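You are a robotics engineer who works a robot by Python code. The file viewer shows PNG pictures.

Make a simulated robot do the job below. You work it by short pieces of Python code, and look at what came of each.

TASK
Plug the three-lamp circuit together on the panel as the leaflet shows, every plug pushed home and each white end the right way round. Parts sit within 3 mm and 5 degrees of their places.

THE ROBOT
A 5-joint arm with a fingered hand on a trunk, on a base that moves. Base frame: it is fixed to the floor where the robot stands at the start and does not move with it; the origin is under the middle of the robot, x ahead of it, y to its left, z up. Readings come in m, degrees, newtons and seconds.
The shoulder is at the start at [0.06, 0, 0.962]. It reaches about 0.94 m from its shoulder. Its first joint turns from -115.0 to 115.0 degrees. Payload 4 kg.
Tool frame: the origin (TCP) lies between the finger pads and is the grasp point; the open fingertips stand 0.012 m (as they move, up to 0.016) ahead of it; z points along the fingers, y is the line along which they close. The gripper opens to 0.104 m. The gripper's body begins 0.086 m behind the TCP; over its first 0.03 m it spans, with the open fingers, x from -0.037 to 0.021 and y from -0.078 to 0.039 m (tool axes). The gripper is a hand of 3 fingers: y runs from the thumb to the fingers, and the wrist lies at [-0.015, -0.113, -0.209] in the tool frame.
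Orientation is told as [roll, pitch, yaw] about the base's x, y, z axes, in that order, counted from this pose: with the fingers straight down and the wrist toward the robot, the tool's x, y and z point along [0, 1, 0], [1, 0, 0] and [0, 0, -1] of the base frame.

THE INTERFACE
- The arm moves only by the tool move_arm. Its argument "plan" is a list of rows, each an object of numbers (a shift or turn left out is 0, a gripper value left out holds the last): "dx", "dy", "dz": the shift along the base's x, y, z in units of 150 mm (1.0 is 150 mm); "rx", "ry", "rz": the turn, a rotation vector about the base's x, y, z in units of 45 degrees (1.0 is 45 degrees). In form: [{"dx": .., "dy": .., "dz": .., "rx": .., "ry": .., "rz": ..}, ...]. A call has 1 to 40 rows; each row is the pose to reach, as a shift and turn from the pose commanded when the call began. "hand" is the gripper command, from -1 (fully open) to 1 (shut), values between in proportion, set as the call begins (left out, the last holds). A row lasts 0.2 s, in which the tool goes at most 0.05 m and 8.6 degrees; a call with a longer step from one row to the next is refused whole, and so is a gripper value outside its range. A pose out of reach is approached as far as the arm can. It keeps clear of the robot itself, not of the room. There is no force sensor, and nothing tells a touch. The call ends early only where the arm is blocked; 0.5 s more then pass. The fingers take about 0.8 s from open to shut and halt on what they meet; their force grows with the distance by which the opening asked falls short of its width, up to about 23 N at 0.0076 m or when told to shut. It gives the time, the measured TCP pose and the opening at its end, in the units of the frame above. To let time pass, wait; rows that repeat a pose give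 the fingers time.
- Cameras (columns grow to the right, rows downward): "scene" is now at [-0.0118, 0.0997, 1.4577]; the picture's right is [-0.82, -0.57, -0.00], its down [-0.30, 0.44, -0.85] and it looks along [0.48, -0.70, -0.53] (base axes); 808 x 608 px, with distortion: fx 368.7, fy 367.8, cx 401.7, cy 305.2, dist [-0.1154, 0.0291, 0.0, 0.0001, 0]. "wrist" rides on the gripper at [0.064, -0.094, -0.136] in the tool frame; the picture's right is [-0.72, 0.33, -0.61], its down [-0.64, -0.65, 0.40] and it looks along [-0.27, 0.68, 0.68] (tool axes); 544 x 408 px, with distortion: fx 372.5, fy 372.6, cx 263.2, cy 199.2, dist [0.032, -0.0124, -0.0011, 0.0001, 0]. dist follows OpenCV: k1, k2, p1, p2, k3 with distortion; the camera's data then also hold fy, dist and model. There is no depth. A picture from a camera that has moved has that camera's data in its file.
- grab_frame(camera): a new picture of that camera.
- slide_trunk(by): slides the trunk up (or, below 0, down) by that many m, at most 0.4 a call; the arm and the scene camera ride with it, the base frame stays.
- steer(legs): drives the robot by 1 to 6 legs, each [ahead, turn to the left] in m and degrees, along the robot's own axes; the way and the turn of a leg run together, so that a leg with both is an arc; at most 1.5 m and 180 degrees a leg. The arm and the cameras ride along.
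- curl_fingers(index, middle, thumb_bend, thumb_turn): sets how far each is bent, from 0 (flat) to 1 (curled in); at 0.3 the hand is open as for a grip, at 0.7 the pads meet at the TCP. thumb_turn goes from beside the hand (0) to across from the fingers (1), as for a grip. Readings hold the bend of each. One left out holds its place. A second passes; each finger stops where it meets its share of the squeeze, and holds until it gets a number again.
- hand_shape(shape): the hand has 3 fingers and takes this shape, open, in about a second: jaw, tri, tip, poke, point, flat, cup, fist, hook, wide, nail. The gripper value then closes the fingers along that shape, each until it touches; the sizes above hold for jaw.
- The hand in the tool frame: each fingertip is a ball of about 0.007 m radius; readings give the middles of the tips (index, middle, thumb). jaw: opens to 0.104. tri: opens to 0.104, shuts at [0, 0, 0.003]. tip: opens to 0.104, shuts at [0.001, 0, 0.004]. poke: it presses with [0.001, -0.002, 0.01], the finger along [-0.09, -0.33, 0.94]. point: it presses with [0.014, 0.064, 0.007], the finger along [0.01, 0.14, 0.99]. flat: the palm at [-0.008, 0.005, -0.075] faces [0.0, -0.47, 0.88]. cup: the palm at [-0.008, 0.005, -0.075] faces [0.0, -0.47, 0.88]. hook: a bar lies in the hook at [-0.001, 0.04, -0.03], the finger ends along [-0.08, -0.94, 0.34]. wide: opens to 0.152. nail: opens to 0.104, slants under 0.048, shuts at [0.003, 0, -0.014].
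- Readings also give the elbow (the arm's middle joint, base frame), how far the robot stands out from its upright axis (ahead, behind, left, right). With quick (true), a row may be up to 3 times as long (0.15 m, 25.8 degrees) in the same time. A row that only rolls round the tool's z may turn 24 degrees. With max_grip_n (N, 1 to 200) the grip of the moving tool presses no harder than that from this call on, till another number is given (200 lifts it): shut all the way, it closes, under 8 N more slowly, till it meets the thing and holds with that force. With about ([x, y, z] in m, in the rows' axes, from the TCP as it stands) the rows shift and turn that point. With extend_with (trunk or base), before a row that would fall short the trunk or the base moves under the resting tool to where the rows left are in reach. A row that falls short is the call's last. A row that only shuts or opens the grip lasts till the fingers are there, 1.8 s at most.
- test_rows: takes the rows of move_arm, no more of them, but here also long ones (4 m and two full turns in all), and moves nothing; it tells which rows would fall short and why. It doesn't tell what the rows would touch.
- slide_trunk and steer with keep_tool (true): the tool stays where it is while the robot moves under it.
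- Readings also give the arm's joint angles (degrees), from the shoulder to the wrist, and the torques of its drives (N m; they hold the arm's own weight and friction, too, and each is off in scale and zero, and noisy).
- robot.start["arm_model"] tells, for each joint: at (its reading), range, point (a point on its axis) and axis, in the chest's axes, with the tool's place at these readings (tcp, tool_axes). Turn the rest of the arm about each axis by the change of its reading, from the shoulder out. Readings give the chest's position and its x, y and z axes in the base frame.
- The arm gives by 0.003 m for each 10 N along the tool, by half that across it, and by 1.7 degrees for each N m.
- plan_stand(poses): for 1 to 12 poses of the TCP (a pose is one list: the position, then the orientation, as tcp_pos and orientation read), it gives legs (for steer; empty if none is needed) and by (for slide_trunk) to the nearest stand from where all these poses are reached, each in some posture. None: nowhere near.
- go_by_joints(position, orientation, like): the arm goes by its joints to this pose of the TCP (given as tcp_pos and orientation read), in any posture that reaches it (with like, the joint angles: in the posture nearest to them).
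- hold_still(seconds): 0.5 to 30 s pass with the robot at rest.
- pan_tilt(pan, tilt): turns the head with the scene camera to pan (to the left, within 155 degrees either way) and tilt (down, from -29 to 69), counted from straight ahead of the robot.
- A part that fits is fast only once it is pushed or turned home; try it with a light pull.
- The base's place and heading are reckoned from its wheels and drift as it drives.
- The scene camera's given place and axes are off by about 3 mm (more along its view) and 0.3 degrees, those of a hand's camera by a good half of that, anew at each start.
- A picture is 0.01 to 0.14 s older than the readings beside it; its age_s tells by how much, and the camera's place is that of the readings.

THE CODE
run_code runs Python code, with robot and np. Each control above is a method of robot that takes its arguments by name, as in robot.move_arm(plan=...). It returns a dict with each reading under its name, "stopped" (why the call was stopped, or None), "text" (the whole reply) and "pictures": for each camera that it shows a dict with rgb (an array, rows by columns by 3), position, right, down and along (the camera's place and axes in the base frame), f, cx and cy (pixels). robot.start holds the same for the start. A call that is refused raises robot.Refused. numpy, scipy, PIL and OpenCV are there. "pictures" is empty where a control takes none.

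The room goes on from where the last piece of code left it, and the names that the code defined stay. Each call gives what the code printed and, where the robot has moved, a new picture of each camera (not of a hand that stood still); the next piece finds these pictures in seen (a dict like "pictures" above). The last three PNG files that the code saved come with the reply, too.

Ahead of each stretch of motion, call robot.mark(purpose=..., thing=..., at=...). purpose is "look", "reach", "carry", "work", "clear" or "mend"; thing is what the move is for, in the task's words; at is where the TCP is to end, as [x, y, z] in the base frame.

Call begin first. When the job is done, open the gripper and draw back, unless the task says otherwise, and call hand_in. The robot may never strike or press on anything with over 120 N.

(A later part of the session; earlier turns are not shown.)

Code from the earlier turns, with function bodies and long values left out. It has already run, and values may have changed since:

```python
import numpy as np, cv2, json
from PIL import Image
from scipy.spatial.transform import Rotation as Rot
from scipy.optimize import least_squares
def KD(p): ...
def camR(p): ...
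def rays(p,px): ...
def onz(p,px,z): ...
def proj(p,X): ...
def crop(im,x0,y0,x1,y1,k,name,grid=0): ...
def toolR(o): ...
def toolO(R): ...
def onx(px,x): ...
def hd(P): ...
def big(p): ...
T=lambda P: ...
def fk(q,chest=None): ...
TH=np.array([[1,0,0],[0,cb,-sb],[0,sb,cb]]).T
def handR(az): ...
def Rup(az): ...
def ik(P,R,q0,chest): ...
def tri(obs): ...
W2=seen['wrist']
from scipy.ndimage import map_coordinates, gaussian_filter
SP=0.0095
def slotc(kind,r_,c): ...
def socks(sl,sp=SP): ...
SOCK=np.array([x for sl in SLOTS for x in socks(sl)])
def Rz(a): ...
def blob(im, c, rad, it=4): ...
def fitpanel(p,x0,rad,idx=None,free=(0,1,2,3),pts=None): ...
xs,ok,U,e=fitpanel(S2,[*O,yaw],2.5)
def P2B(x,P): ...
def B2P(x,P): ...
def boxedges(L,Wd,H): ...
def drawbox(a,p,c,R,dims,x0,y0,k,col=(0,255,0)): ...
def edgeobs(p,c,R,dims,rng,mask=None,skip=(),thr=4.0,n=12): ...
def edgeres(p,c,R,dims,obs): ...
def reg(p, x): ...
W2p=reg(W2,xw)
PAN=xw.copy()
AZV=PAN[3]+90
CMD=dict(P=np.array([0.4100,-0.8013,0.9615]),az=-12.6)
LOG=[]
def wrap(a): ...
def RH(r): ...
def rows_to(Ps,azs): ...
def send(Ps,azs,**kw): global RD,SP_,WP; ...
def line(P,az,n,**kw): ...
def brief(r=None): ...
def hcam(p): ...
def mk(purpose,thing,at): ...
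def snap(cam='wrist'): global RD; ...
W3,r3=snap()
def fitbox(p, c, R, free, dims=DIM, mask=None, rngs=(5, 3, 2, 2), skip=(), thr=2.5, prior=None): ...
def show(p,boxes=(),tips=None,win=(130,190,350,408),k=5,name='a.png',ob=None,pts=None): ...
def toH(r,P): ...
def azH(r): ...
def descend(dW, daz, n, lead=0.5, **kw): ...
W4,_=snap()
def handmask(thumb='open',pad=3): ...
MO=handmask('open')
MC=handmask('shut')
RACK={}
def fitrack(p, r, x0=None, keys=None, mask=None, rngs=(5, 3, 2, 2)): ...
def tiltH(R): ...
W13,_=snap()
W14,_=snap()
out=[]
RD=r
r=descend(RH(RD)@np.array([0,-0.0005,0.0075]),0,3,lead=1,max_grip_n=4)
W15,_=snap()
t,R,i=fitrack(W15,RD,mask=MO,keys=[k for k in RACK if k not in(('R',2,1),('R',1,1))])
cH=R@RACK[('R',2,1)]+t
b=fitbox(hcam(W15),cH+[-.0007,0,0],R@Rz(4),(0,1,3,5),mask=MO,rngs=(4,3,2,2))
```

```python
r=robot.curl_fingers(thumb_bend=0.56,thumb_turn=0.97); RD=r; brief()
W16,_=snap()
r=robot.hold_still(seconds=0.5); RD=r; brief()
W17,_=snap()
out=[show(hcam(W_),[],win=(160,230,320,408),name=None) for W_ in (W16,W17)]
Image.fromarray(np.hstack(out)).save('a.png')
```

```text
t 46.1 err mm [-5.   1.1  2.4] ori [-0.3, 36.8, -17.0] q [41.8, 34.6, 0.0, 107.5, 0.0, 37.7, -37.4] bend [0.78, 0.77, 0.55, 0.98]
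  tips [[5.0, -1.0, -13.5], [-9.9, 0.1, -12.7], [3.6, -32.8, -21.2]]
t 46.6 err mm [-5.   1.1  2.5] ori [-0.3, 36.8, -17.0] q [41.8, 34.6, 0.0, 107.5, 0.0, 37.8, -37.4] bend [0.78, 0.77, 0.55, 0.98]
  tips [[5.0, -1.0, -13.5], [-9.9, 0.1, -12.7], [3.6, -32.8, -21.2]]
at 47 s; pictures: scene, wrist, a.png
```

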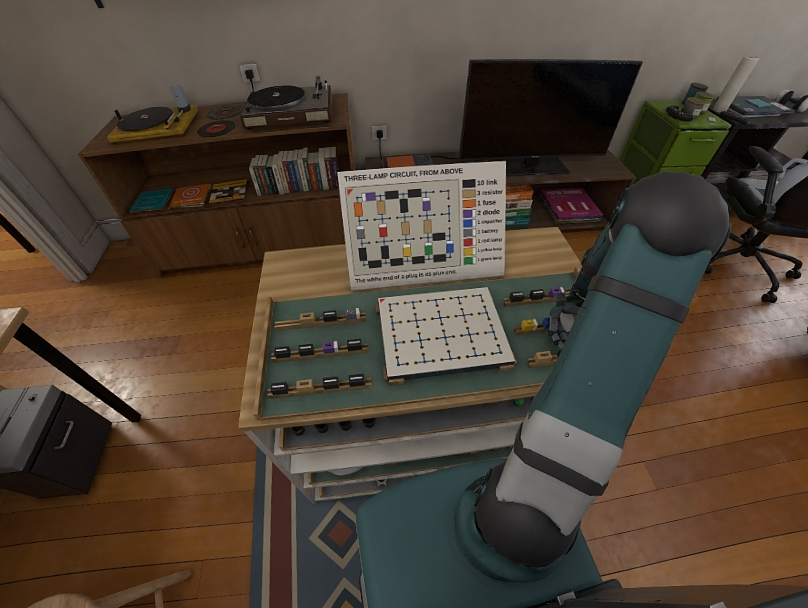

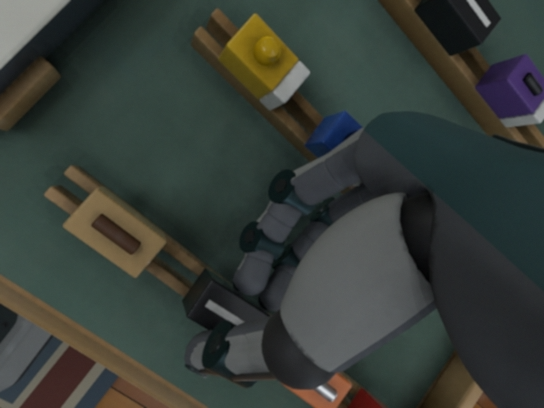

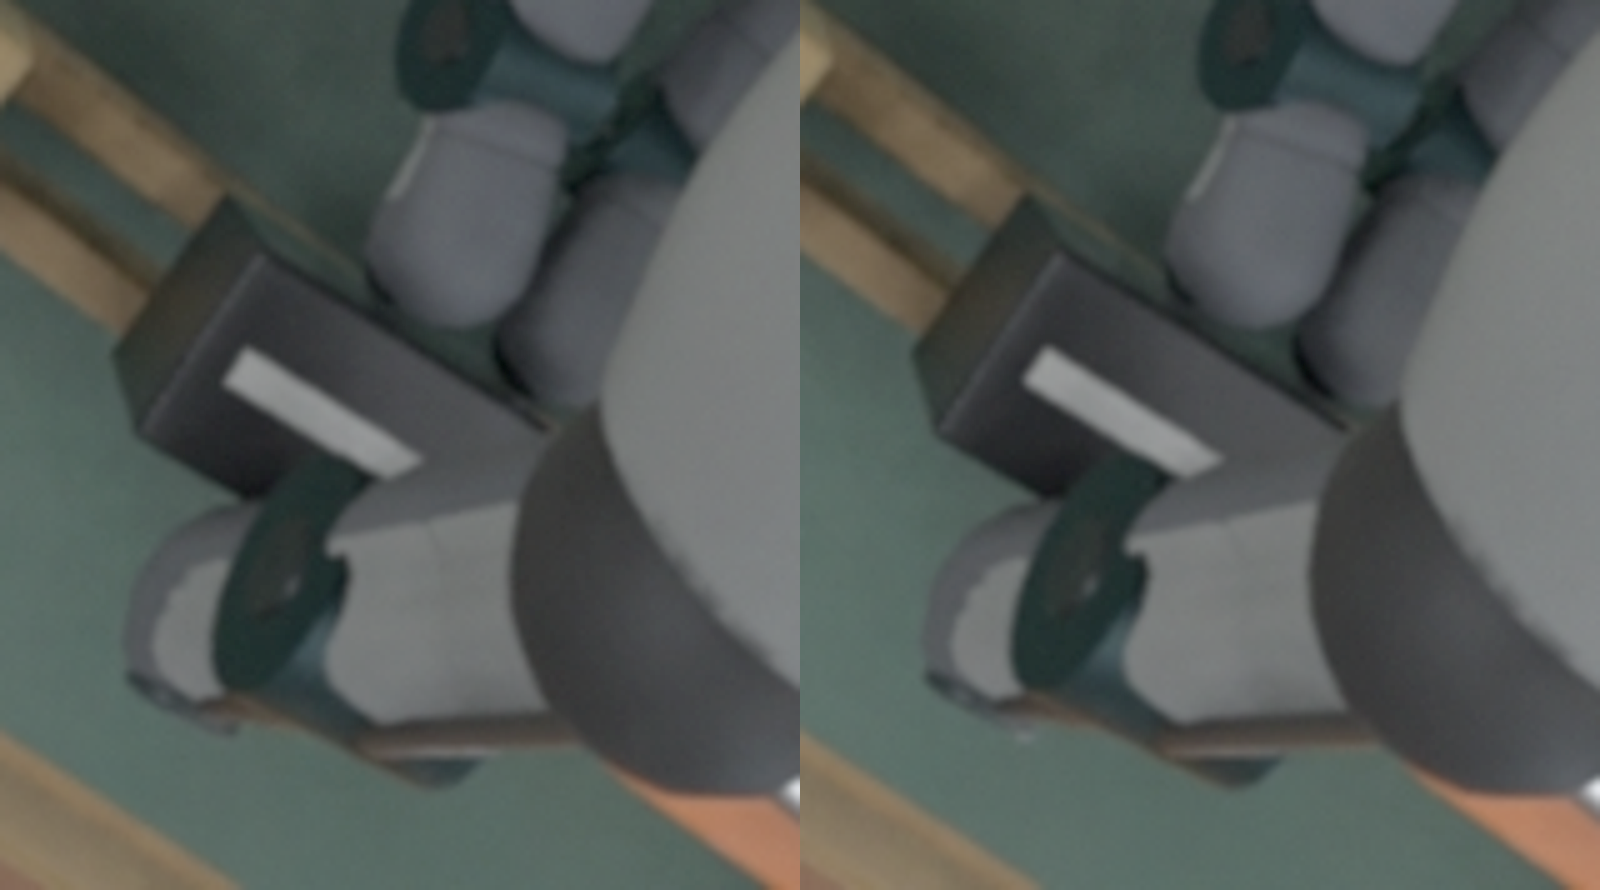

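```python
mk('carry','link to the bottom row, right',P2B(PAN,slotc('H',3,3)))
r=line(CMD['P']+[0,0,0.009],CMD['az'],2); brief()
W18,_=snap()
t,R,i=fitrack(W18,RD,mask=MO,keys=[k for k in RACK if k not in(('R',2,1),('R',1,1))]); print((R@RACK[('R',2,1)]+t)*1000)
out=[]
for W_ in (W17,W18):
    b=fitbox(hcam(W_),[0.002,-0.017,-0.018],R@Rz(5),(0,1,3,4,5),mask=MC,rngs=(4,3,2,2),prior=np.array([.01,.01,.3,.01,.05,.01])); print(b[0]*1000,tiltH(b[1]),b[2]['n'],b[2]['med'])
    out.append(show(hcam(W_),[b[:2]],win=(160,230,320,408),name=None,ob=b[2]['ob']))
Image.fromarray(np.hstack(out)).save('a.png')
```

```text
t 47.5 err mm [-3.5  1.2  0.6] ori [0.0, 37.0, -16.9] q [41.7, 33.7, 0.0, 107.2, 0.0, 39.2, -37.4] bend [0.78, 0.77, 0.52, 0.98]
  tips [[5.2, -2.4, -12.8], [-9.9, 0.8, -12.0], [4.0, -32.5, -19.9]]
[  4.304  -18.5365 -10.4475]
[  1.6237 -16.7739 -18.    ] [-1.  -1.6  5.9] 60 0.13
[  2.3537 -16.4363 -18.    ] [4.2 2.  4.8] 38 0.11
at 47 s; pictures: scene, wrist, a.png
```

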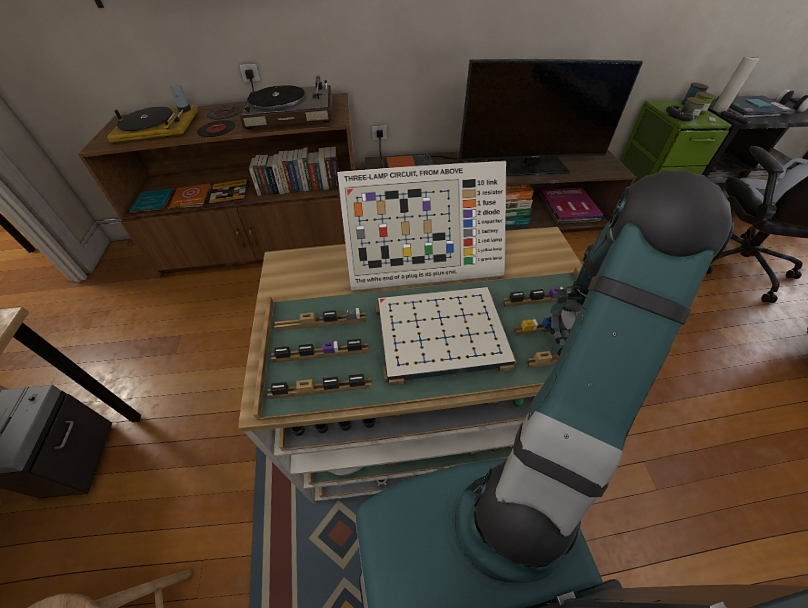

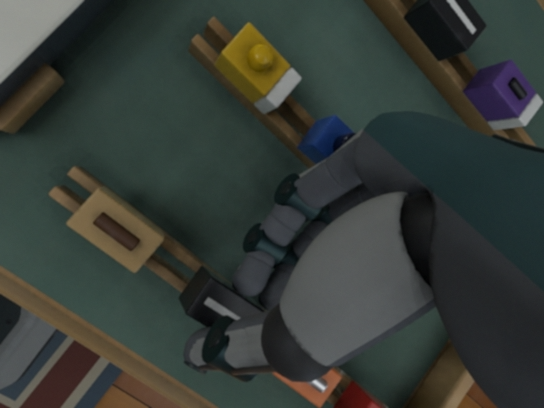

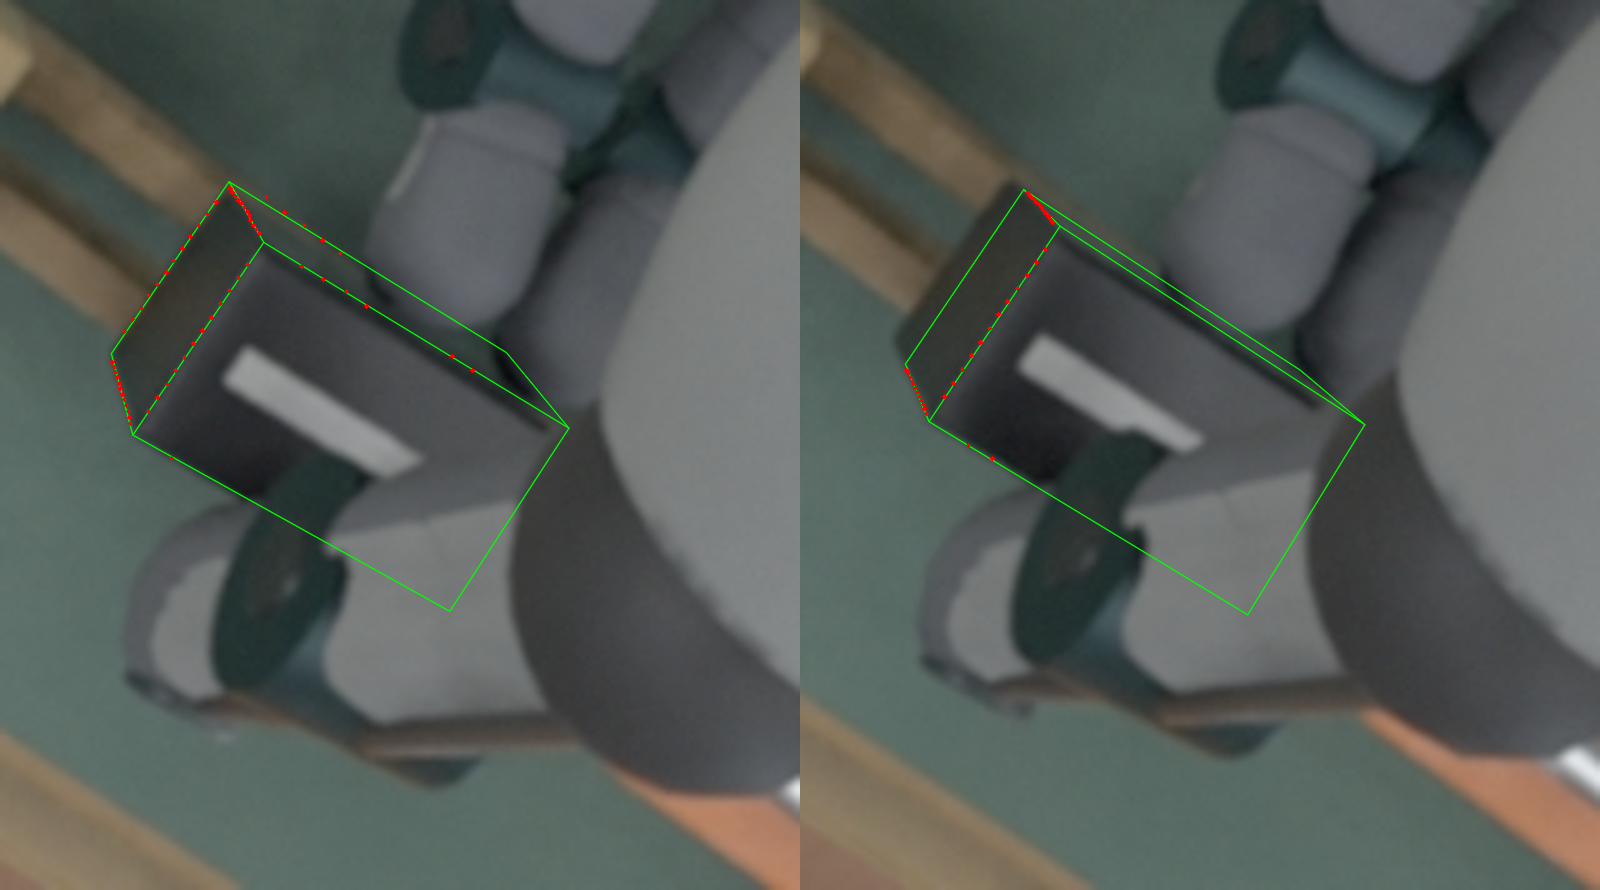

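```python
def sm(t): t=np.clip(t,0,1); return t*t*(3-2*t)
def arc(P1,az1,ztop,up=0.022,dn=0.012,vmax=0.034,wmax=7.8,pre=(),**kw):
    # rise, travel and come down in one flowing path; the sideways part starts once 'up' is nearly cleared
    P0=CMD['P'].copy() if not pre else np.array(pre[-1][0]); a0=CMD['az'] if not pre else pre[-1][1]; P1=np.array(P1,float)
    L=np.linalg.norm((P1-P0)[:2]); da=az1-a0
    def prof(n):  # trapezoid-like speed
        w=np.minimum(1,np.minimum(np.arange(n)+.5,n-np.arange(n)-.5)/2.5); return np.cumsum(w)/w.sum()
    n=3
    while max(L/vmax,abs(da)/wmax)*np.diff(np.r_[0,prof(n)]).max()>1: n+=1
    zt_=max(ztop,P0[2],P1[2]); n0=2 if up>0 else 0; n1=1
    u=np.r_[np.zeros(n0),prof(n),np.ones(n1)]; N=len(u); k=np.arange(1,N+1)
    nu=n0+2.0; nd=min(4.0,N-nu) if N-nu>=2 else 2.0
    z=P0[2]+(zt_-P0[2])*sm(k/nu)-(zt_-P1[2])*sm((k-(N-nd))/nd)
    Ps=[np.r_[(P0+(P1-P0)*a)[:2],b] for a,b in zip(u,z)]
    return send([p[0] for p in pre]+Ps,[p[1] for p in pre]+list(a0+da*u),**kw)
OFF=np.array([-0.0037,0.0012,0.0012])   # reading minus my tally of the commanded pose
def cmd_for(Pplug,az,cH): return np.array(Pplug)-handR(az)@np.array(cH)-OFF
sl=('H',3,3); az=AZV-4.5
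tg=cmd_for(P2B(PAN,slotc(*sl)+[0,0,0.040]),az,[0.0023,-0.0164,-0.018])
r=arc(tg,az,tg[2]+0.012); brief()
W19,_=snap(); S19,_=snap('scene')
a=show(hcam(W19),[],win=(120,200,340,408),k=4,name=None)
b=crop(S19['rgb'],440,305,544,409,8,None)
Image.fromarray(np.hstack([a,b])).save('a.png')
```

```text
t 50.0 err mm [-4.1  2.8  0.4] ori [0.0, 36.9, -21.4] q [20.6, 23.4, 0.0, 119.8, 0.0, 36.7, -11.9] bend [0.78, 0.77, 0.51, 0.98]
  tips [[5.2, -2.4, -12.8], [-9.8, 0.3, -11.3], [4.0, -32.5, -19.9]]
at 50 s; pictures: scene, wrist, a.png
```

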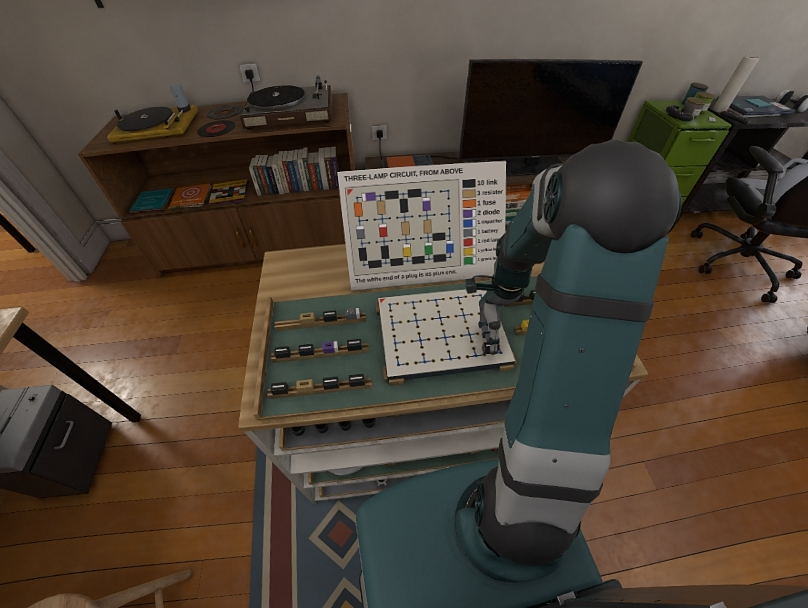

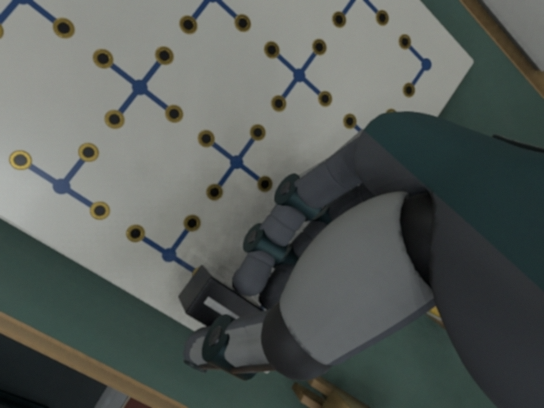

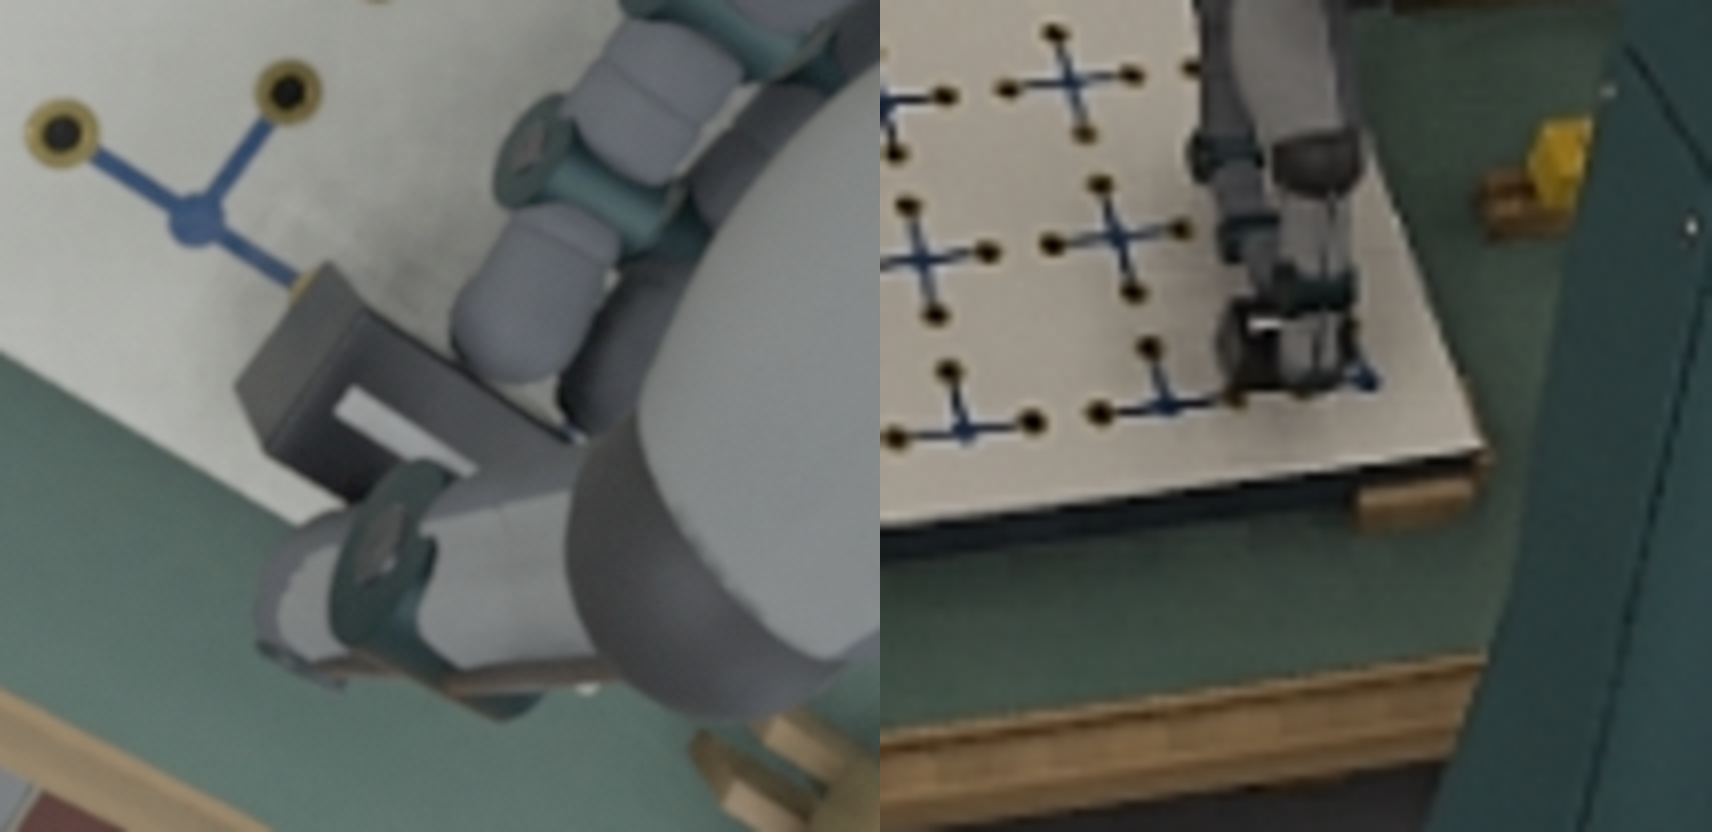

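```python
def edgepts(p,c,R,dims,ei,ts):
    rho=dims[3] if len(dims)>3 else 0.0
    E=boxedges(*dims[:3]); A=np.array([E[e][0] for e in ei]);B=np.array([E[e][1] for e in ei]);n1=np.array([E[e][2] for e in ei],float);n2=np.array([E[e][3] for e in ei],float)
    X=A+np.asarray(ts)[:,None]*(B-A); v=R.T@(p['position']-c)-X
    f1=(v*n1).sum(1); f2=(v*n2).sum(1); both=(f1>0)&(f2>0)
    a=np.where(both,1,np.abs(f2)); b=np.where(both,1,np.abs(f1)); nn=np.hypot(a,b)
    X=X+rho*(n1*(a/nn-1)[:,None]+n2*(b/nn-1)[:,None])
    return X@R.T+c
_sm={}
def smimg(p):
    k=id(p['rgb'])
    if k not in _sm:
        if len(_sm)>12: _sm.clear()
        _sm[k]=(p['rgb'],gaussian_filter(p['rgb'].astype(float),(0.6,0.6,0)))
    return _sm[k][1]
def edgeobs(p,c,R,dims,rng,mask=None,skip=(),thr=2.5,n=12):
    im=smimg(p); obs=[]; ss=np.arange(-rng,rng+.01,0.25)
    for ei,(A,B,n1,n2) in enumerate(boxedges(*dims[:3])):
        if ei in skip: continue
        v=R.T@(p['position']-c)-(A+B)/2; vn=v/np.linalg.norm(v); f1,f2=vn@n1,vn@n2
        if f1<=0 and f2<=0: continue
        ln=np.linalg.norm(np.diff(proj(p,np.array([A,B])@R.T+c),axis=0))
        if ln<6: continue
        m_=min(.3,3.5/ln); k=int(np.clip(ln*(1-2*m_)/2.0,3,24))
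        ts=np.linspace(m_,1-m_,k); X=edgepts(p,c,R,dims,[ei]*k,ts); q=proj(p,X)
        d=q[-1]-q[0]; d/=np.linalg.norm(d); nn=np.array([-d[1],d[0]]); thin=False
        for f_,nb in((f1,n2),(f2,n1)):
            wpx=abs((proj(p,X[k//2]-R@nb*abs(np.array(dims[:3])@np.abs(nb)))[0]-q[k//2])@nn)
            if f_>0 and wpx<3.5: thin=True
        if thin: continue
        ok=(q>rng+3).all(1)&(q[:,0]<im.shape[1]-rng-4)&(q[:,1]<im.shape[0]-rng-4)
        if mask is not None: ok[ok]&=~mask[np.round(q[ok,1]).astype(int),np.round(q[ok,0]).astype(int)]
        if not ok.any(): continue
        ts=ts[ok]; q=q[ok]; pts=q[:,None,None,:]+ss[None,None,:,None]*nn+np.array([-1,0,1.])[None,:,None,None]*d
        S=lambda P:np.stack([map_coordinates(im[...,ch],[P[...,1],P[...,0]],order=1) for ch in range(3)],-1).mean(1)
        G=np.linalg.norm(S(pts+nn*.5)-S(pts-nn*.5),axis=-1)
        for t_,qq,g in zip(ts,q,G):
            pk=np.where((g[1:-1]>=g[:-2])&(g[1:-1]>=g[2:])&(g[1:-1]>thr))[0]+1
            if not len(pk): continue
            i=pk[np.argmax((g*np.exp(-.5*(ss/(rng*.9))**2))[pk])]; lo=max(i-4,0); hi=min(i+5,len(ss)); w=np.clip(g[lo:hi]-.75*g[i],0,None)
            obs.append((ei,t_,qq+nn*(w@ss[lo:hi])/w.sum(),nn,g[i],0.4 if (f1>0 and f2>0) else 1.0))
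    return obs
def edgeres(p,c,R,dims,obs):
    X=edgepts(p,c,R,dims,[o[0] for o in obs],[o[1] for o in obs])
    return ((proj(p,X)-np.array([o[2] for o in obs]))*np.array([o[3] for o in obs])).sum(1)*np.array([o[5] for o in obs])
# joint calibration on W2 (tied to the panel), W3, W4
KS=[('R',0,0),('R',0,1),('R',0,2),('R',1,0),('R',1,1),('R',2,0),('R',2,1),('R',2,2),('R',2,3)]
views=[]
for p,rr in ((W3,LOG[0][2]),(W4,LOG[1][2])):
    t,R_,i=fitrack(p,rr,mask=MO); q=hcam(p); Rc_=R_.T@camR(q); q['position']=R_.T@(q['position']-t); q['right'],q['down'],q['along']=Rc_.T; views.append(q)
views.append(W2p)
def mv(q,x):
    q=dict(q); q['position']=q['position']+x[:3]*1e-3; q['right'],q['down'],q['along']=(Rot.from_rotvec(np.radians(x[3:])).as_matrix()@camR(q)).T; return q
x=np.r_[32,18,18.5,0.8,7.0,np.zeros(12),np.zeros(3*len(KS))]
def un(x): return x[:4]*1e-3,[mv(views[0],x[5:11]),mv(views[1],x[11:17]),views[2]],[(np.r_[RACK[k][:2]+x[17+3*j:19+3*j]*1e-3,x[4]*1e-3],Rz(x[19+3*j])) for j,k in enumerate(KS)]
for it in range(2):
    dm,vs,ps=un(x); ob=[[edgeobs(v,*ps[j],dm,2,MO) for j in range(len(KS))] for v in vs]
    def f(x):
        dm,vs,ps=un(x)
        return np.concatenate([edgeres(v,*ps[j],dm,ob[a][j]) for a,v in enumerate(vs) for j in range(len(KS)) if ob[a][j]]+[x[17:]*1.0,x[8:11]*10,x[14:17]*10,[(x[4]-7)*1.0]])
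    o=least_squares(f,x,loss='soft_l1',f_scale=.25,max_nfev=12); x=o.x; print(x[:5],x[5:17],np.median(abs(o.fun)),len(o.fun))
print(x[17:].reshape(-1,3))
```

```text
[32.1389 18.2894 19.5004  1.3074  7.9353] [ 0.1011  0.1437  0.06    0.0095  0.006  -0.0009  0.0187  0.3536  0.2146 -0.0497  0.0022 -0.0151] 0.14713292489396365 1482
[32.1252 18.2444 19.5432  1.2494  7.9205] [ 0.1707 -0.0383 -0.0551  0.0634  0.0396 -0.0088 -0.0288  0.2544  0.1134 -0.0175  0.0036 -0.0264] 0.15775670633741867 1531
[[-0.2549 -0.0028  0.1654]
 [-0.1135 -0.0811  0.0033]
 [ 0.3295 -0.1412 -0.0752]
 [-0.1037  0.1478  0.0375]
 [ 0.1083  0.2347  1.3519]
 [-0.0471  0.2552  0.153 ]
 [ 0.1597  0.3032 -0.4652]
 [ 0.5877  0.2548 -0.5195]
 [ 0.5109  0.371   0.1122]]
at 50 s; pictures: none, as the robot has not moved
```

```python
DIM=(0.0321,0.0182,0.0197,0.00125); ZTOP=0.008; PINL=0.011
for k in RACK: RACK[k][2]=ZTOP; RACK[k][1]+=0.0001
def drawbox(a,p,c,R,dims,x0,y0,k,col=(0,255,0)):
    for ei,(A,B,n1,n2) in enumerate(boxedges(*dims[:3])):
        v=R.T@(p['position']-c)-(A+B)/2
        if v@n1>0 or v@n2>0:
            q=(proj(p,edgepts(p,c,R,dims,[ei,ei],[.04,.96]))-[x0,y0]+.5)*k
            cv2.line(a,tuple((q[0]*16).astype(int)),tuple((q[1]*16).astype(int)),col,1,cv2.LINE_AA,4)
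PLACED={}
def slotR(sl): return np.eye(3) if sl[0]=='H' else Rz(90)
def hullmask(p,boxes,pad=3,extra=0.0):
    m=np.zeros(p['rgb'].shape[:2],np.uint8)
    for c,R in boxes:
        V=np.array([[i*.016,j*.009,k] for i in(-1,1) for j in(-1,1) for k in(0,-.02)]+[[i*.006,j*.006,extra] for i in(-1,1) for j in(-1,1)])@R.T+c
        if ((V-p['position'])@p['along']).min()<.05: continue
        q=proj(p,V)
        if np.abs(q).max()<3000: cv2.fillConvexPoly(m,cv2.convexHull(q.astype(np.int32)),1)
    return cv2.dilate(m,np.ones((2*pad+1,2*pad+1),np.uint8))>0
def sockpx(p,c,rad):
    # centre of a socket: its ring stands out from the white panel by colour and darkness
    im=p['rgb'].astype(float); n=int(rad*1.6+2); x0,y0=int(round(c[0])),int(round(c[1]))
    if x0-n<0 or y0-n<0 or x0+n>=im.shape[1] or y0+n>=im.shape[0]: return None
    return blob(p['rgb'],c,rad*1.25)
def fitpan(p,r,mask,held=None,t0=None,R0_=None):
    Hc=hcam(p)
    if t0 is None: R0_=RH(r).T@Rz(PAN[3]); t0=toH(r,PAN[:3])
    piv=R0_.T@(-t0); x=np.zeros(6)
    def pose(x): R=R0_@Rot.from_rotvec(np.radians(x[3:])).as_matrix(); return t0+R0_@piv-R@piv+x[:3]*1e-3,R
    for it in range(3):
        t,R=pose(x); X=SOCK@R.T+t; dep=(X-Hc['position'])@Hc['along']; pr=proj(Hc,X); rad=0.0044*Hc['f']/dep
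        m=mask|hullmask(Hc,[(R@(slotc(*s_)+[0,0,.02])+t,R@slotR(s_)) for s_ in PLACED]+([held] if held else []),extra=0.01)
        dist=cv2.distanceTransform((~m).astype(np.uint8),cv2.DIST_L2,3)
        ok=[];U=[]
        for j,(c,rd) in enumerate(zip(pr,rad)):
            if dep[j]<.08 or not(0<c[0]<543 and 0<c[1]<407) or np.hypot(*((X[j]-Hc['position'])@camR(Hc))[:2])/dep[j]>1.1 or dist[int(c[1]),int(c[0])]<rd*.9: continue
            o=sockpx(Hc,c,rd)
            if o is not None and np.linalg.norm(o-c)<(rd*1.3 if it==0 else 2): ok.append(j);U.append(o)
        U=np.array(U)
        def f(x): t,R=pose(x); return np.r_[(proj(Hc,SOCK[ok]@R.T+t)-U).ravel(),x[3:5]*0.5]
        o=least_squares(f,x,loss='soft_l1',f_scale=.2); x=o.x
    return (*pose(x),dict(x=x,n=len(ok),rms=round(float(o.fun[:-2].std()),2),ok=ok))
def fitheld(p,d=-0.018,c0=(0.0025,-0.0165),mask=None,yaw0=4,dprior=0.5,starts=((0,0),(5,0),(0,-4),(5,-4),(2,4),(-4,0))):
    Hc=hcam(p); best=None; Rb=np.diag([1.,1,-1])@np.diag([-1.,1,1])  # plug axes in H: long axis -x, up -d
    for rx,ry in starts:
        R0_=Rb@Rz(yaw0)@Rot.from_euler('xy',[-rx,ry],degrees=True).as_matrix()
        try: b=fitbox(Hc,[c0[0],c0[1],d],R0_,range(6),dims=DIM,mask=MC if mask is None else mask,rngs=(4,2.5,2),prior=np.array([.01,.01,dprior,.01,.01,.01]))
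        except Exception as ex: continue
        sc=sum(min(o[4],12)*o[5]*np.exp(-(e/o[5]/.6)**2) for o,e in zip(b[2]['ob'],b[2]['e'])); b[2]['sc']=round(sc)
        if best is None or sc>best[2]['sc']: best=b
    return best
def pins(c,R,L=None): return np.array([[-SP,0,-DIM[2]-(PINL if L is None else L)],[SP,0,-DIM[2]-(PINL if L is None else L)]])@R.T+c
hb=fitheld(W19); print('held',hb[0]*1000,tiltH(hb[1]),hb[2]['n'],hb[2]['med'],hb[2]['sc'])
t,R,i=fitpan(W19,RD,MC,hb[:2]); print('panel',i['x'],i['n'],i['rms'])
cP=R.T@(hb[0]-t); RP=R.T@hb[1]; print('top in panel frame',(cP-slotc(*sl))*1000,'pins',(pins(cP,RP)-socks(sl))*1000)
xs2,ok,U,e=fitpanel(S19,xs,2.5,idx=[j for j in range(62) if SOCK[j,0]<0.05]); print(xs2,xs,len(ok),e.std(0))
S19p=reg(S19,xs2)
a=show(hcam(W19),[hb[:2]],win=(120,200,340,408),k=4,name=None,ob=hb[2]['ob'],pts=np.r_[SOCK[i['ok']]@R.T+t,pins(*hb[:2])])
b=show(S19p,[(cP,RP)],win=(466,326,518,378),k=16,name=None,pts=pins(cP,RP))
Image.fromarray(np.hstack([a,b])).save('a.png')
```

```text
held [  2.8426 -16.9546 -15.9186] [ 2.3 -2.9  3.4] 72 0.08 437
panel [ 1.3704 -0.0313  0.7999  0.077   0.112   0.0612] 25 0.11
top in panel frame [-0.6404 -1.4441 37.9053] pins [[-2.2007 -2.351   7.7459]
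 [-2.2288 -2.7299  6.7847]]
[   0.5694   -0.59      0.8266 -106.9797] [   0.5693   -0.5898    0.8269 -106.9494] 42 [0.1008 0.1173]
at 50 s; pictures: a.png
```

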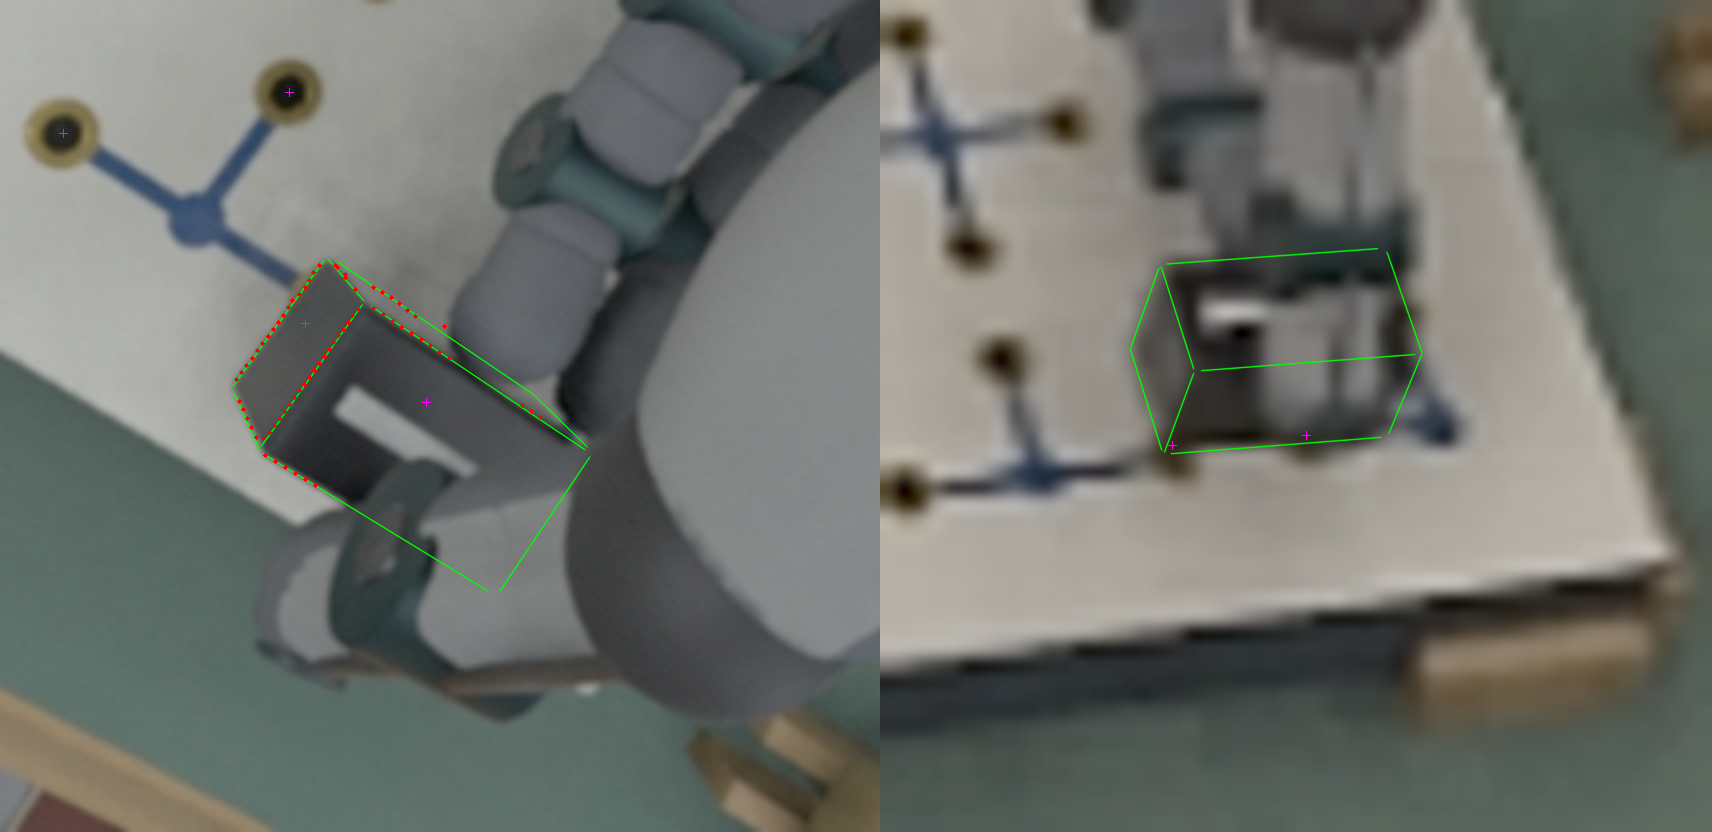

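```python
ST={}
def measure(sl,d=-0.0172,dprior=1.0,pic='a.png',near=True,say=True):
    p,_=snap(); hb=fitheld(p,d=d,dprior=dprior)
    t,R,i=fitpan(p,RD,MC,hb[:2])
    cP=R.T@(hb[0]-t); RP=R.T@hb[1]; pn=pins(cP,RP); sk=np.array(socks(sl))
    if (pn[1]-pn[0])@(sk[1]-sk[0])<0: sk=sk[::-1]
    e=pn-sk; a=pn[1]-pn[0]; b=sk[1]-sk[0]; yaw=wrap(np.degrees(np.arctan2(a[1],a[0])-np.arctan2(b[1],b[0])))
    ST.update(p=p,hb=hb,t=t,R=R,cP=cP,RP=RP,e=e,yaw=yaw,sl=sl,top=cP-slotc(*sl),tcpP=R.T@(-t))
    if say:
        print('held',(hb[0]*1000).round(1),'lean',tiltH(hb[1]),'n',hb[2]['n'],hb[2]['med'],'| panel',i['n'],i['rms'],i['x'].round(1))
        print('top',(ST['top']*1000).round(1),'pins',(e*1000).round(1).tolist(),'yaw',round(yaw,1),'tcpP',(ST['tcpP']*1000).round(1),'tq',np.array(RD['joint torques'])[[0,1,3,5]])
    ST['img']=show(hcam(p),[hb[:2]],win=(150,230,310,380),k=4,name=pic,ob=hb[2]['ob'],pts=np.r_[SOCK[i['ok']]@R.T+t])
    return ST
def shift_about(dP,daz,n,lead=0.6,**kw):
    # shift of the held plug in the panel's axes, and a turn about it
    v=handR(CMD['az'])@ST['hb'][0]; dW=Rz(PAN[3])@np.array(dP)+v-Rz(daz)@v
    return descend(dW,daz,n,lead,**kw)
measure(sl,pic=None)
e=ST['e'].mean(0)
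r=shift_about([-e[0],-e[1],0.002-e[2]],-ST['yaw'],3); brief()
measure(sl);
```

```text
held [  3.2 -16.8 -16.9] lean [ 2.4 -2.7  3.2] n 71 0.09 | panel 25 0.11 [ 1.4 -0.   0.8  0.1  0.1  0.1]
top [-0.9 -1.3 38.9] pins [[-2.4, -2.2, 8.7], [-2.4, -2.7, 7.8]] yaw -1.4 tcpP [ 89.1 -70.3  22. ] tq [  0.33 -12.67  -5.15   0.13]
t 50.9 err mm [-3.7  2.7  1.8] ori [-0.1, 36.9, -20.2] q [20.7, 24.4, 0.0, 119.2, 0.0, 36.3, -13.2] bend [0.78, 0.77, 0.51, 0.98]
  tips [[5.2, -2.4, -12.8], [-9.8, 0.3, -11.3], [4.0, -32.5, -19.9]]
held [  2.  -16.7 -16.6] lean [ 3.  -7.7  2.8] n 73 0.12 | panel 24 0.07 [1.8 0.1 1.2 0.  0.1 0. ]
top [ 2.9  1.5 34.1] pins [[-1.1, 0.2, 5.0], [-1.3, 0.1, 2.4]] yaw -0.4 tcpP [ 91.4 -67.4  17.5] tq [ -0.07 -13.37  -4.89   0.18]
at 51 s; pictures: scene, wrist, a.png
```

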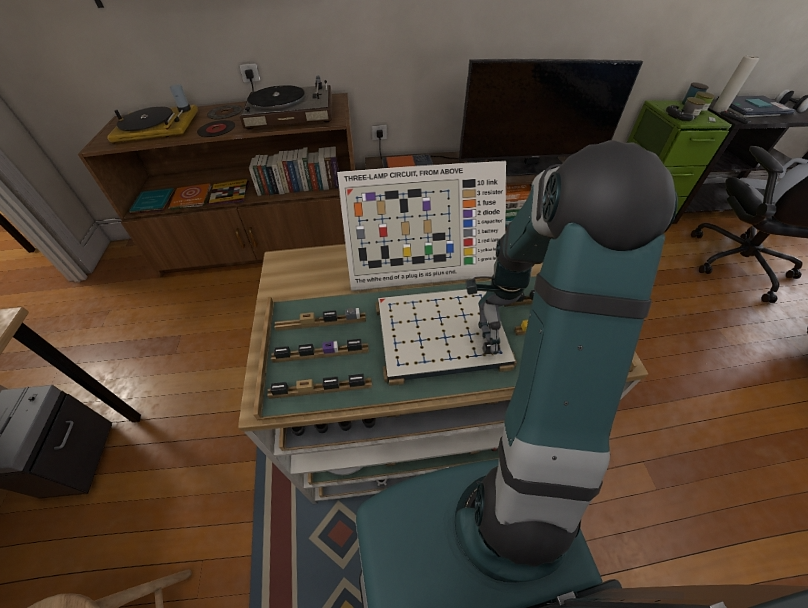

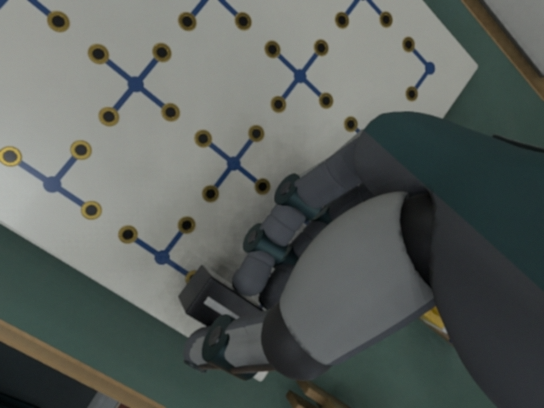

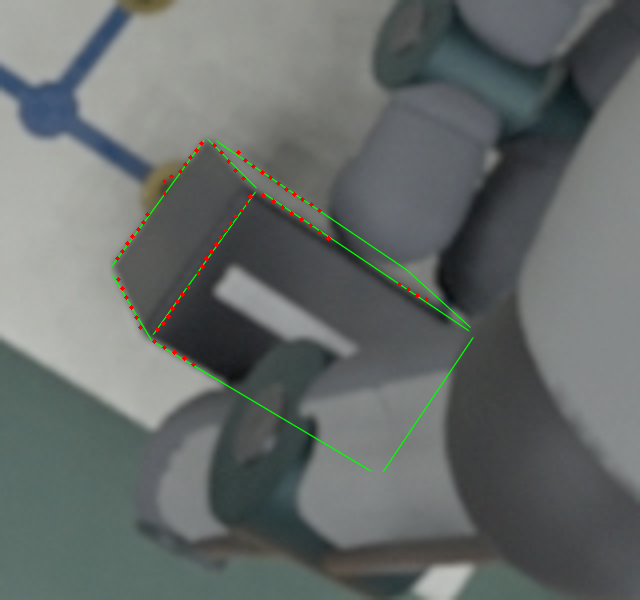

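```python
mk('work','link into the bottom row, right',P2B(PAN,slotc(*sl)))
Wa=ST['p']
r=shift_about([0.0003,-0.0001,-0.009],0.3,4,lead=0.3); brief()
measure(sl,pic=None)
Image.fromarray(np.hstack([show(hcam(Wa),[],win=(150,230,310,380),k=5,name=None),show(hcam(ST['p']),[],win=(150,230,310,380),k=5,name=None)])).save('a.png')
```

```text
t 52.2 err mm [-3.4  0.4  2.5] ori [0.0, 37.0, -19.6] q [20.7, 25.7, 0.0, 119.0, 0.0, 35.3, -13.7] bend [0.78, 0.77, 0.51, 0.98]
  tips [[4.4, -0.9, -13.4], [-9.8, 0.3, -11.3], [4.6, -34.0, -20.6]]
held [  3.1 -17.2 -17.6] lean [ 3.2 -2.2  3.8] n 78 0.1 | panel 17 0.09 [-0.1  0.7  1.   0.1  0.1  0.2]
top [ 2.4  1.4 26.6] pins [[1.2, -0.4, -3.6], [1.2, -0.1, -4.4]] yaw 0.9 tcpP [ 91.9 -67.1   9. ] tq [  0.51 -12.74  -4.56  -0.1 ]
at 52 s; pictures: scene, wrist, a.png
```

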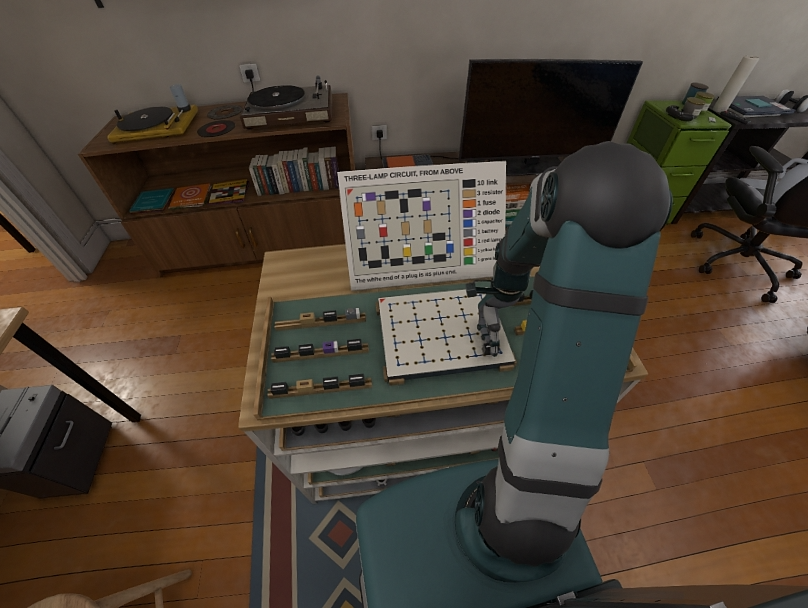

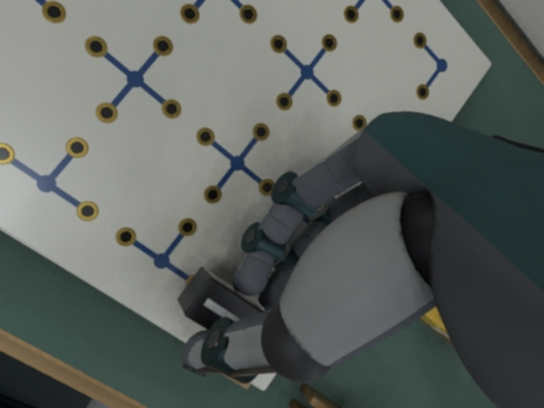

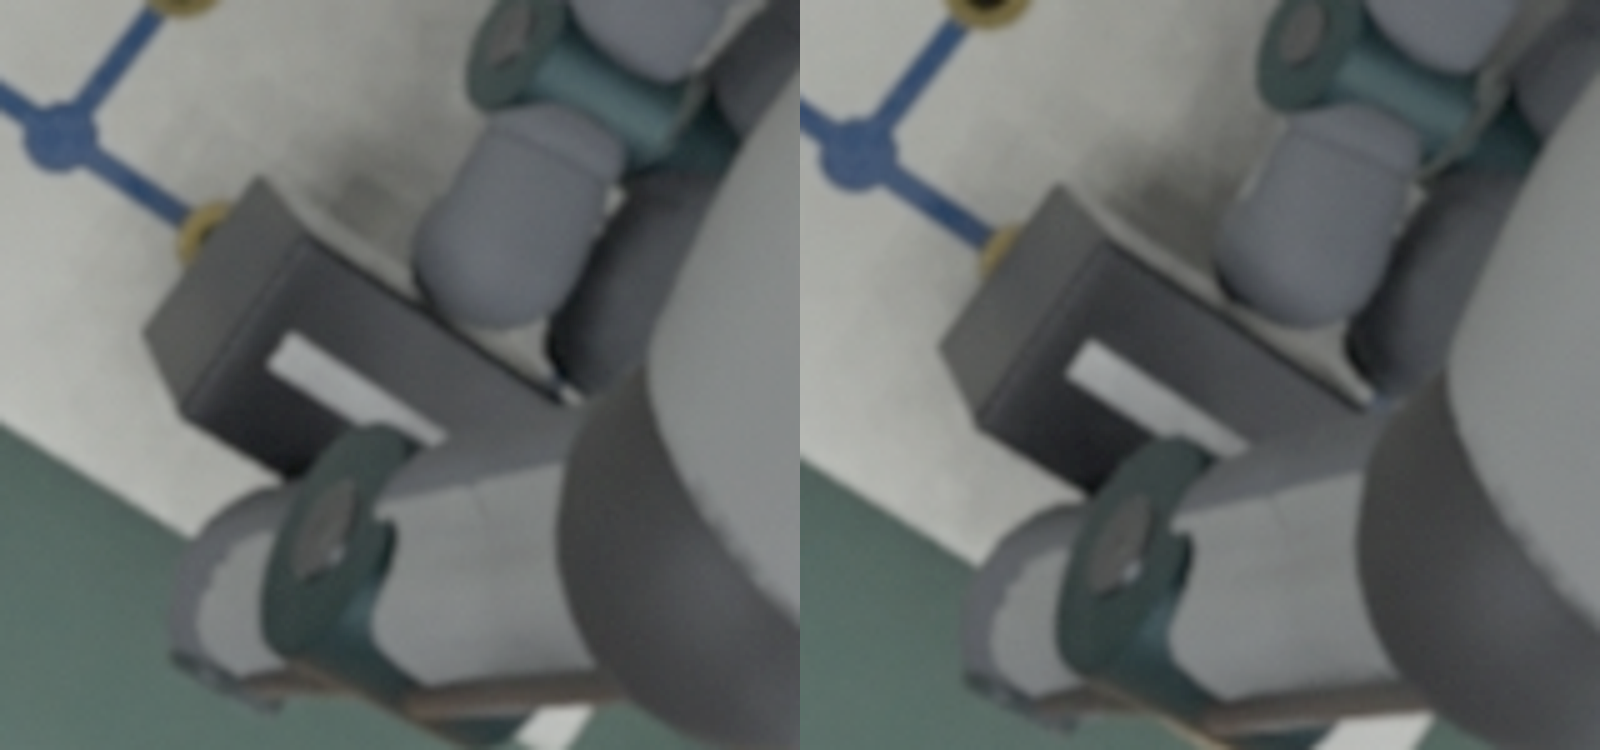

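```python
def capsmask(p,R,t,tips,pad=0.0015):
    # the hand (capsules in H) as another camera p sees it; R,t: panel frame in H
    I,M,Tb=np.array(tips)
    caps=[(I,I+[0,.016,-.001],.0075),(I+[0,.016,-.001],I+[0,.041,-.001],.009),(I+[0,.041,-.001],[.006,.066,-.042],.010),
          (M,M+[0,.016,-.001],.0075),(M+[0,.016,-.001],M+[0,.041,-.001],.009),(M+[0,.041,-.001],[-.012,.066,-.042],.010),
          (Tb,Tb+[0,.009,-.026],.0085),(Tb+[0,.009,-.026],Tb+[0,.022,-.055],.0105),(Tb+[0,.022,-.055],[0,.02,-.11],.018),([-.005,.06,-.05],[-.012,.04,-.2],.028)]
    m=np.zeros(p['rgb'].shape[:2],np.uint8)
    for A,B,rd in caps:
        for u in np.linspace(0,1,12):
            X=R.T@(np.array(A)*(1-u)+np.array(B)*u-t); q=proj(p,X)[0]
            cv2.circle(m,tuple((q*16).astype(int)),int(16*p['f']*(rd+pad)/np.linalg.norm(X-p['position'])),1,-1,8,4)
    return m>0
def regscene(S,mask_fn=None):
    p0=reg(S,xs); m=hullmask(p0,[(slotc(*s_)+[0,0,.02],slotR(s_)) for s_ in PLACED],pad=2,extra=.01)
    if mask_fn is not None: m|=mask_fn(p0)
    dist=cv2.distanceTransform((~m).astype(np.uint8),cv2.DIST_L2,3); pr=proj(p0,SOCK).round().astype(int)
    g=S['rgb'].astype(float).mean(2)
    idx=[j for j in range(62) if dist[pr[j,1],pr[j,0]]>3 and np.percentile(g[pr[j,1]-4:pr[j,1]+5,pr[j,0]-4:pr[j,0]+5],40)>110]
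    x,ok,U,e=fitpanel(S,xs,2.5,idx=idx); return reg(S,x),len(ok)
def fit2(dprior=0.3):
    S,_=snap('scene'); tips=np.array(RD['fingertips'])@TH; R,t=ST['R'],ST['t']
    Sp,n=regscene(S,lambda p:capsmask(p,R,t,tips,.004)|hullmask(p,[(ST['cP'],ST['RP'])])); ms=capsmask(Sp,R,t,tips)
    Wp=hcam(ST['p']); Rc_=R.T@camR(Wp); Wp['position']=R.T@(Wp['position']-t); Wp['right'],Wp['down'],Wp['along']=Rc_.T
    c0,R0_=ST['cP'],ST['RP']; x=np.zeros(6); pose=lambda x:(c0+x[:3]*1e-3,R0_@Rot.from_rotvec(np.radians(x[3:])).as_matrix())
    for it in range(2):
        ow=edgeobs(Wp,*pose(x),DIM,2,MC); os_=[o for o in edgeobs(Sp,*pose(x),DIM,1.5,ms,thr=10) if o[5]==1]
        o=least_squares(lambda x:np.r_[edgeres(Wp,*pose(x),DIM,ow),1.5*edgeres(Sp,*pose(x),DIM,os_),x[2]*dprior],x,loss='soft_l1',f_scale=.3); x=o.x
    c,Rr=pose(x); print('two views: shift',x.round(1),'top',((c-slotc(*ST['sl']))*1000).round(1),'pins',((pins(c,Rr).mean(0)-slotc(*ST['sl']))*1000).round(1),'held d',round((R@c+t)[2]*1000,1),len(os_),n)
    q=proj(Sp,c)[0].astype(int); win=(q[0]-24,q[1]-20,q[0]+24,q[1]+24)
    return c,Rr,np.hstack([show(Sp,[],win=win,k=14,name=None),show(Sp,[(c,Rr)],win=win,k=14,name=None,ob=os_,pts=socks(ST['sl']))])
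c,Rr,im=fit2(); Image.fromarray(im).save('a.png')
# height of the rack rails and of the panel, from the first wrist picture
crop(W2['rgb'],255,20,325,90,14,'b.png',10);
```

```text
two views: shift [-0.6  0.3  2.2 -0.2 -0.3 -0.4] top [ 1.8  1.7 28.8] pins [ 0.7 -0.1 -1.8] held d -19.8 2 49
at 52 s; pictures: a.png, b.png
```

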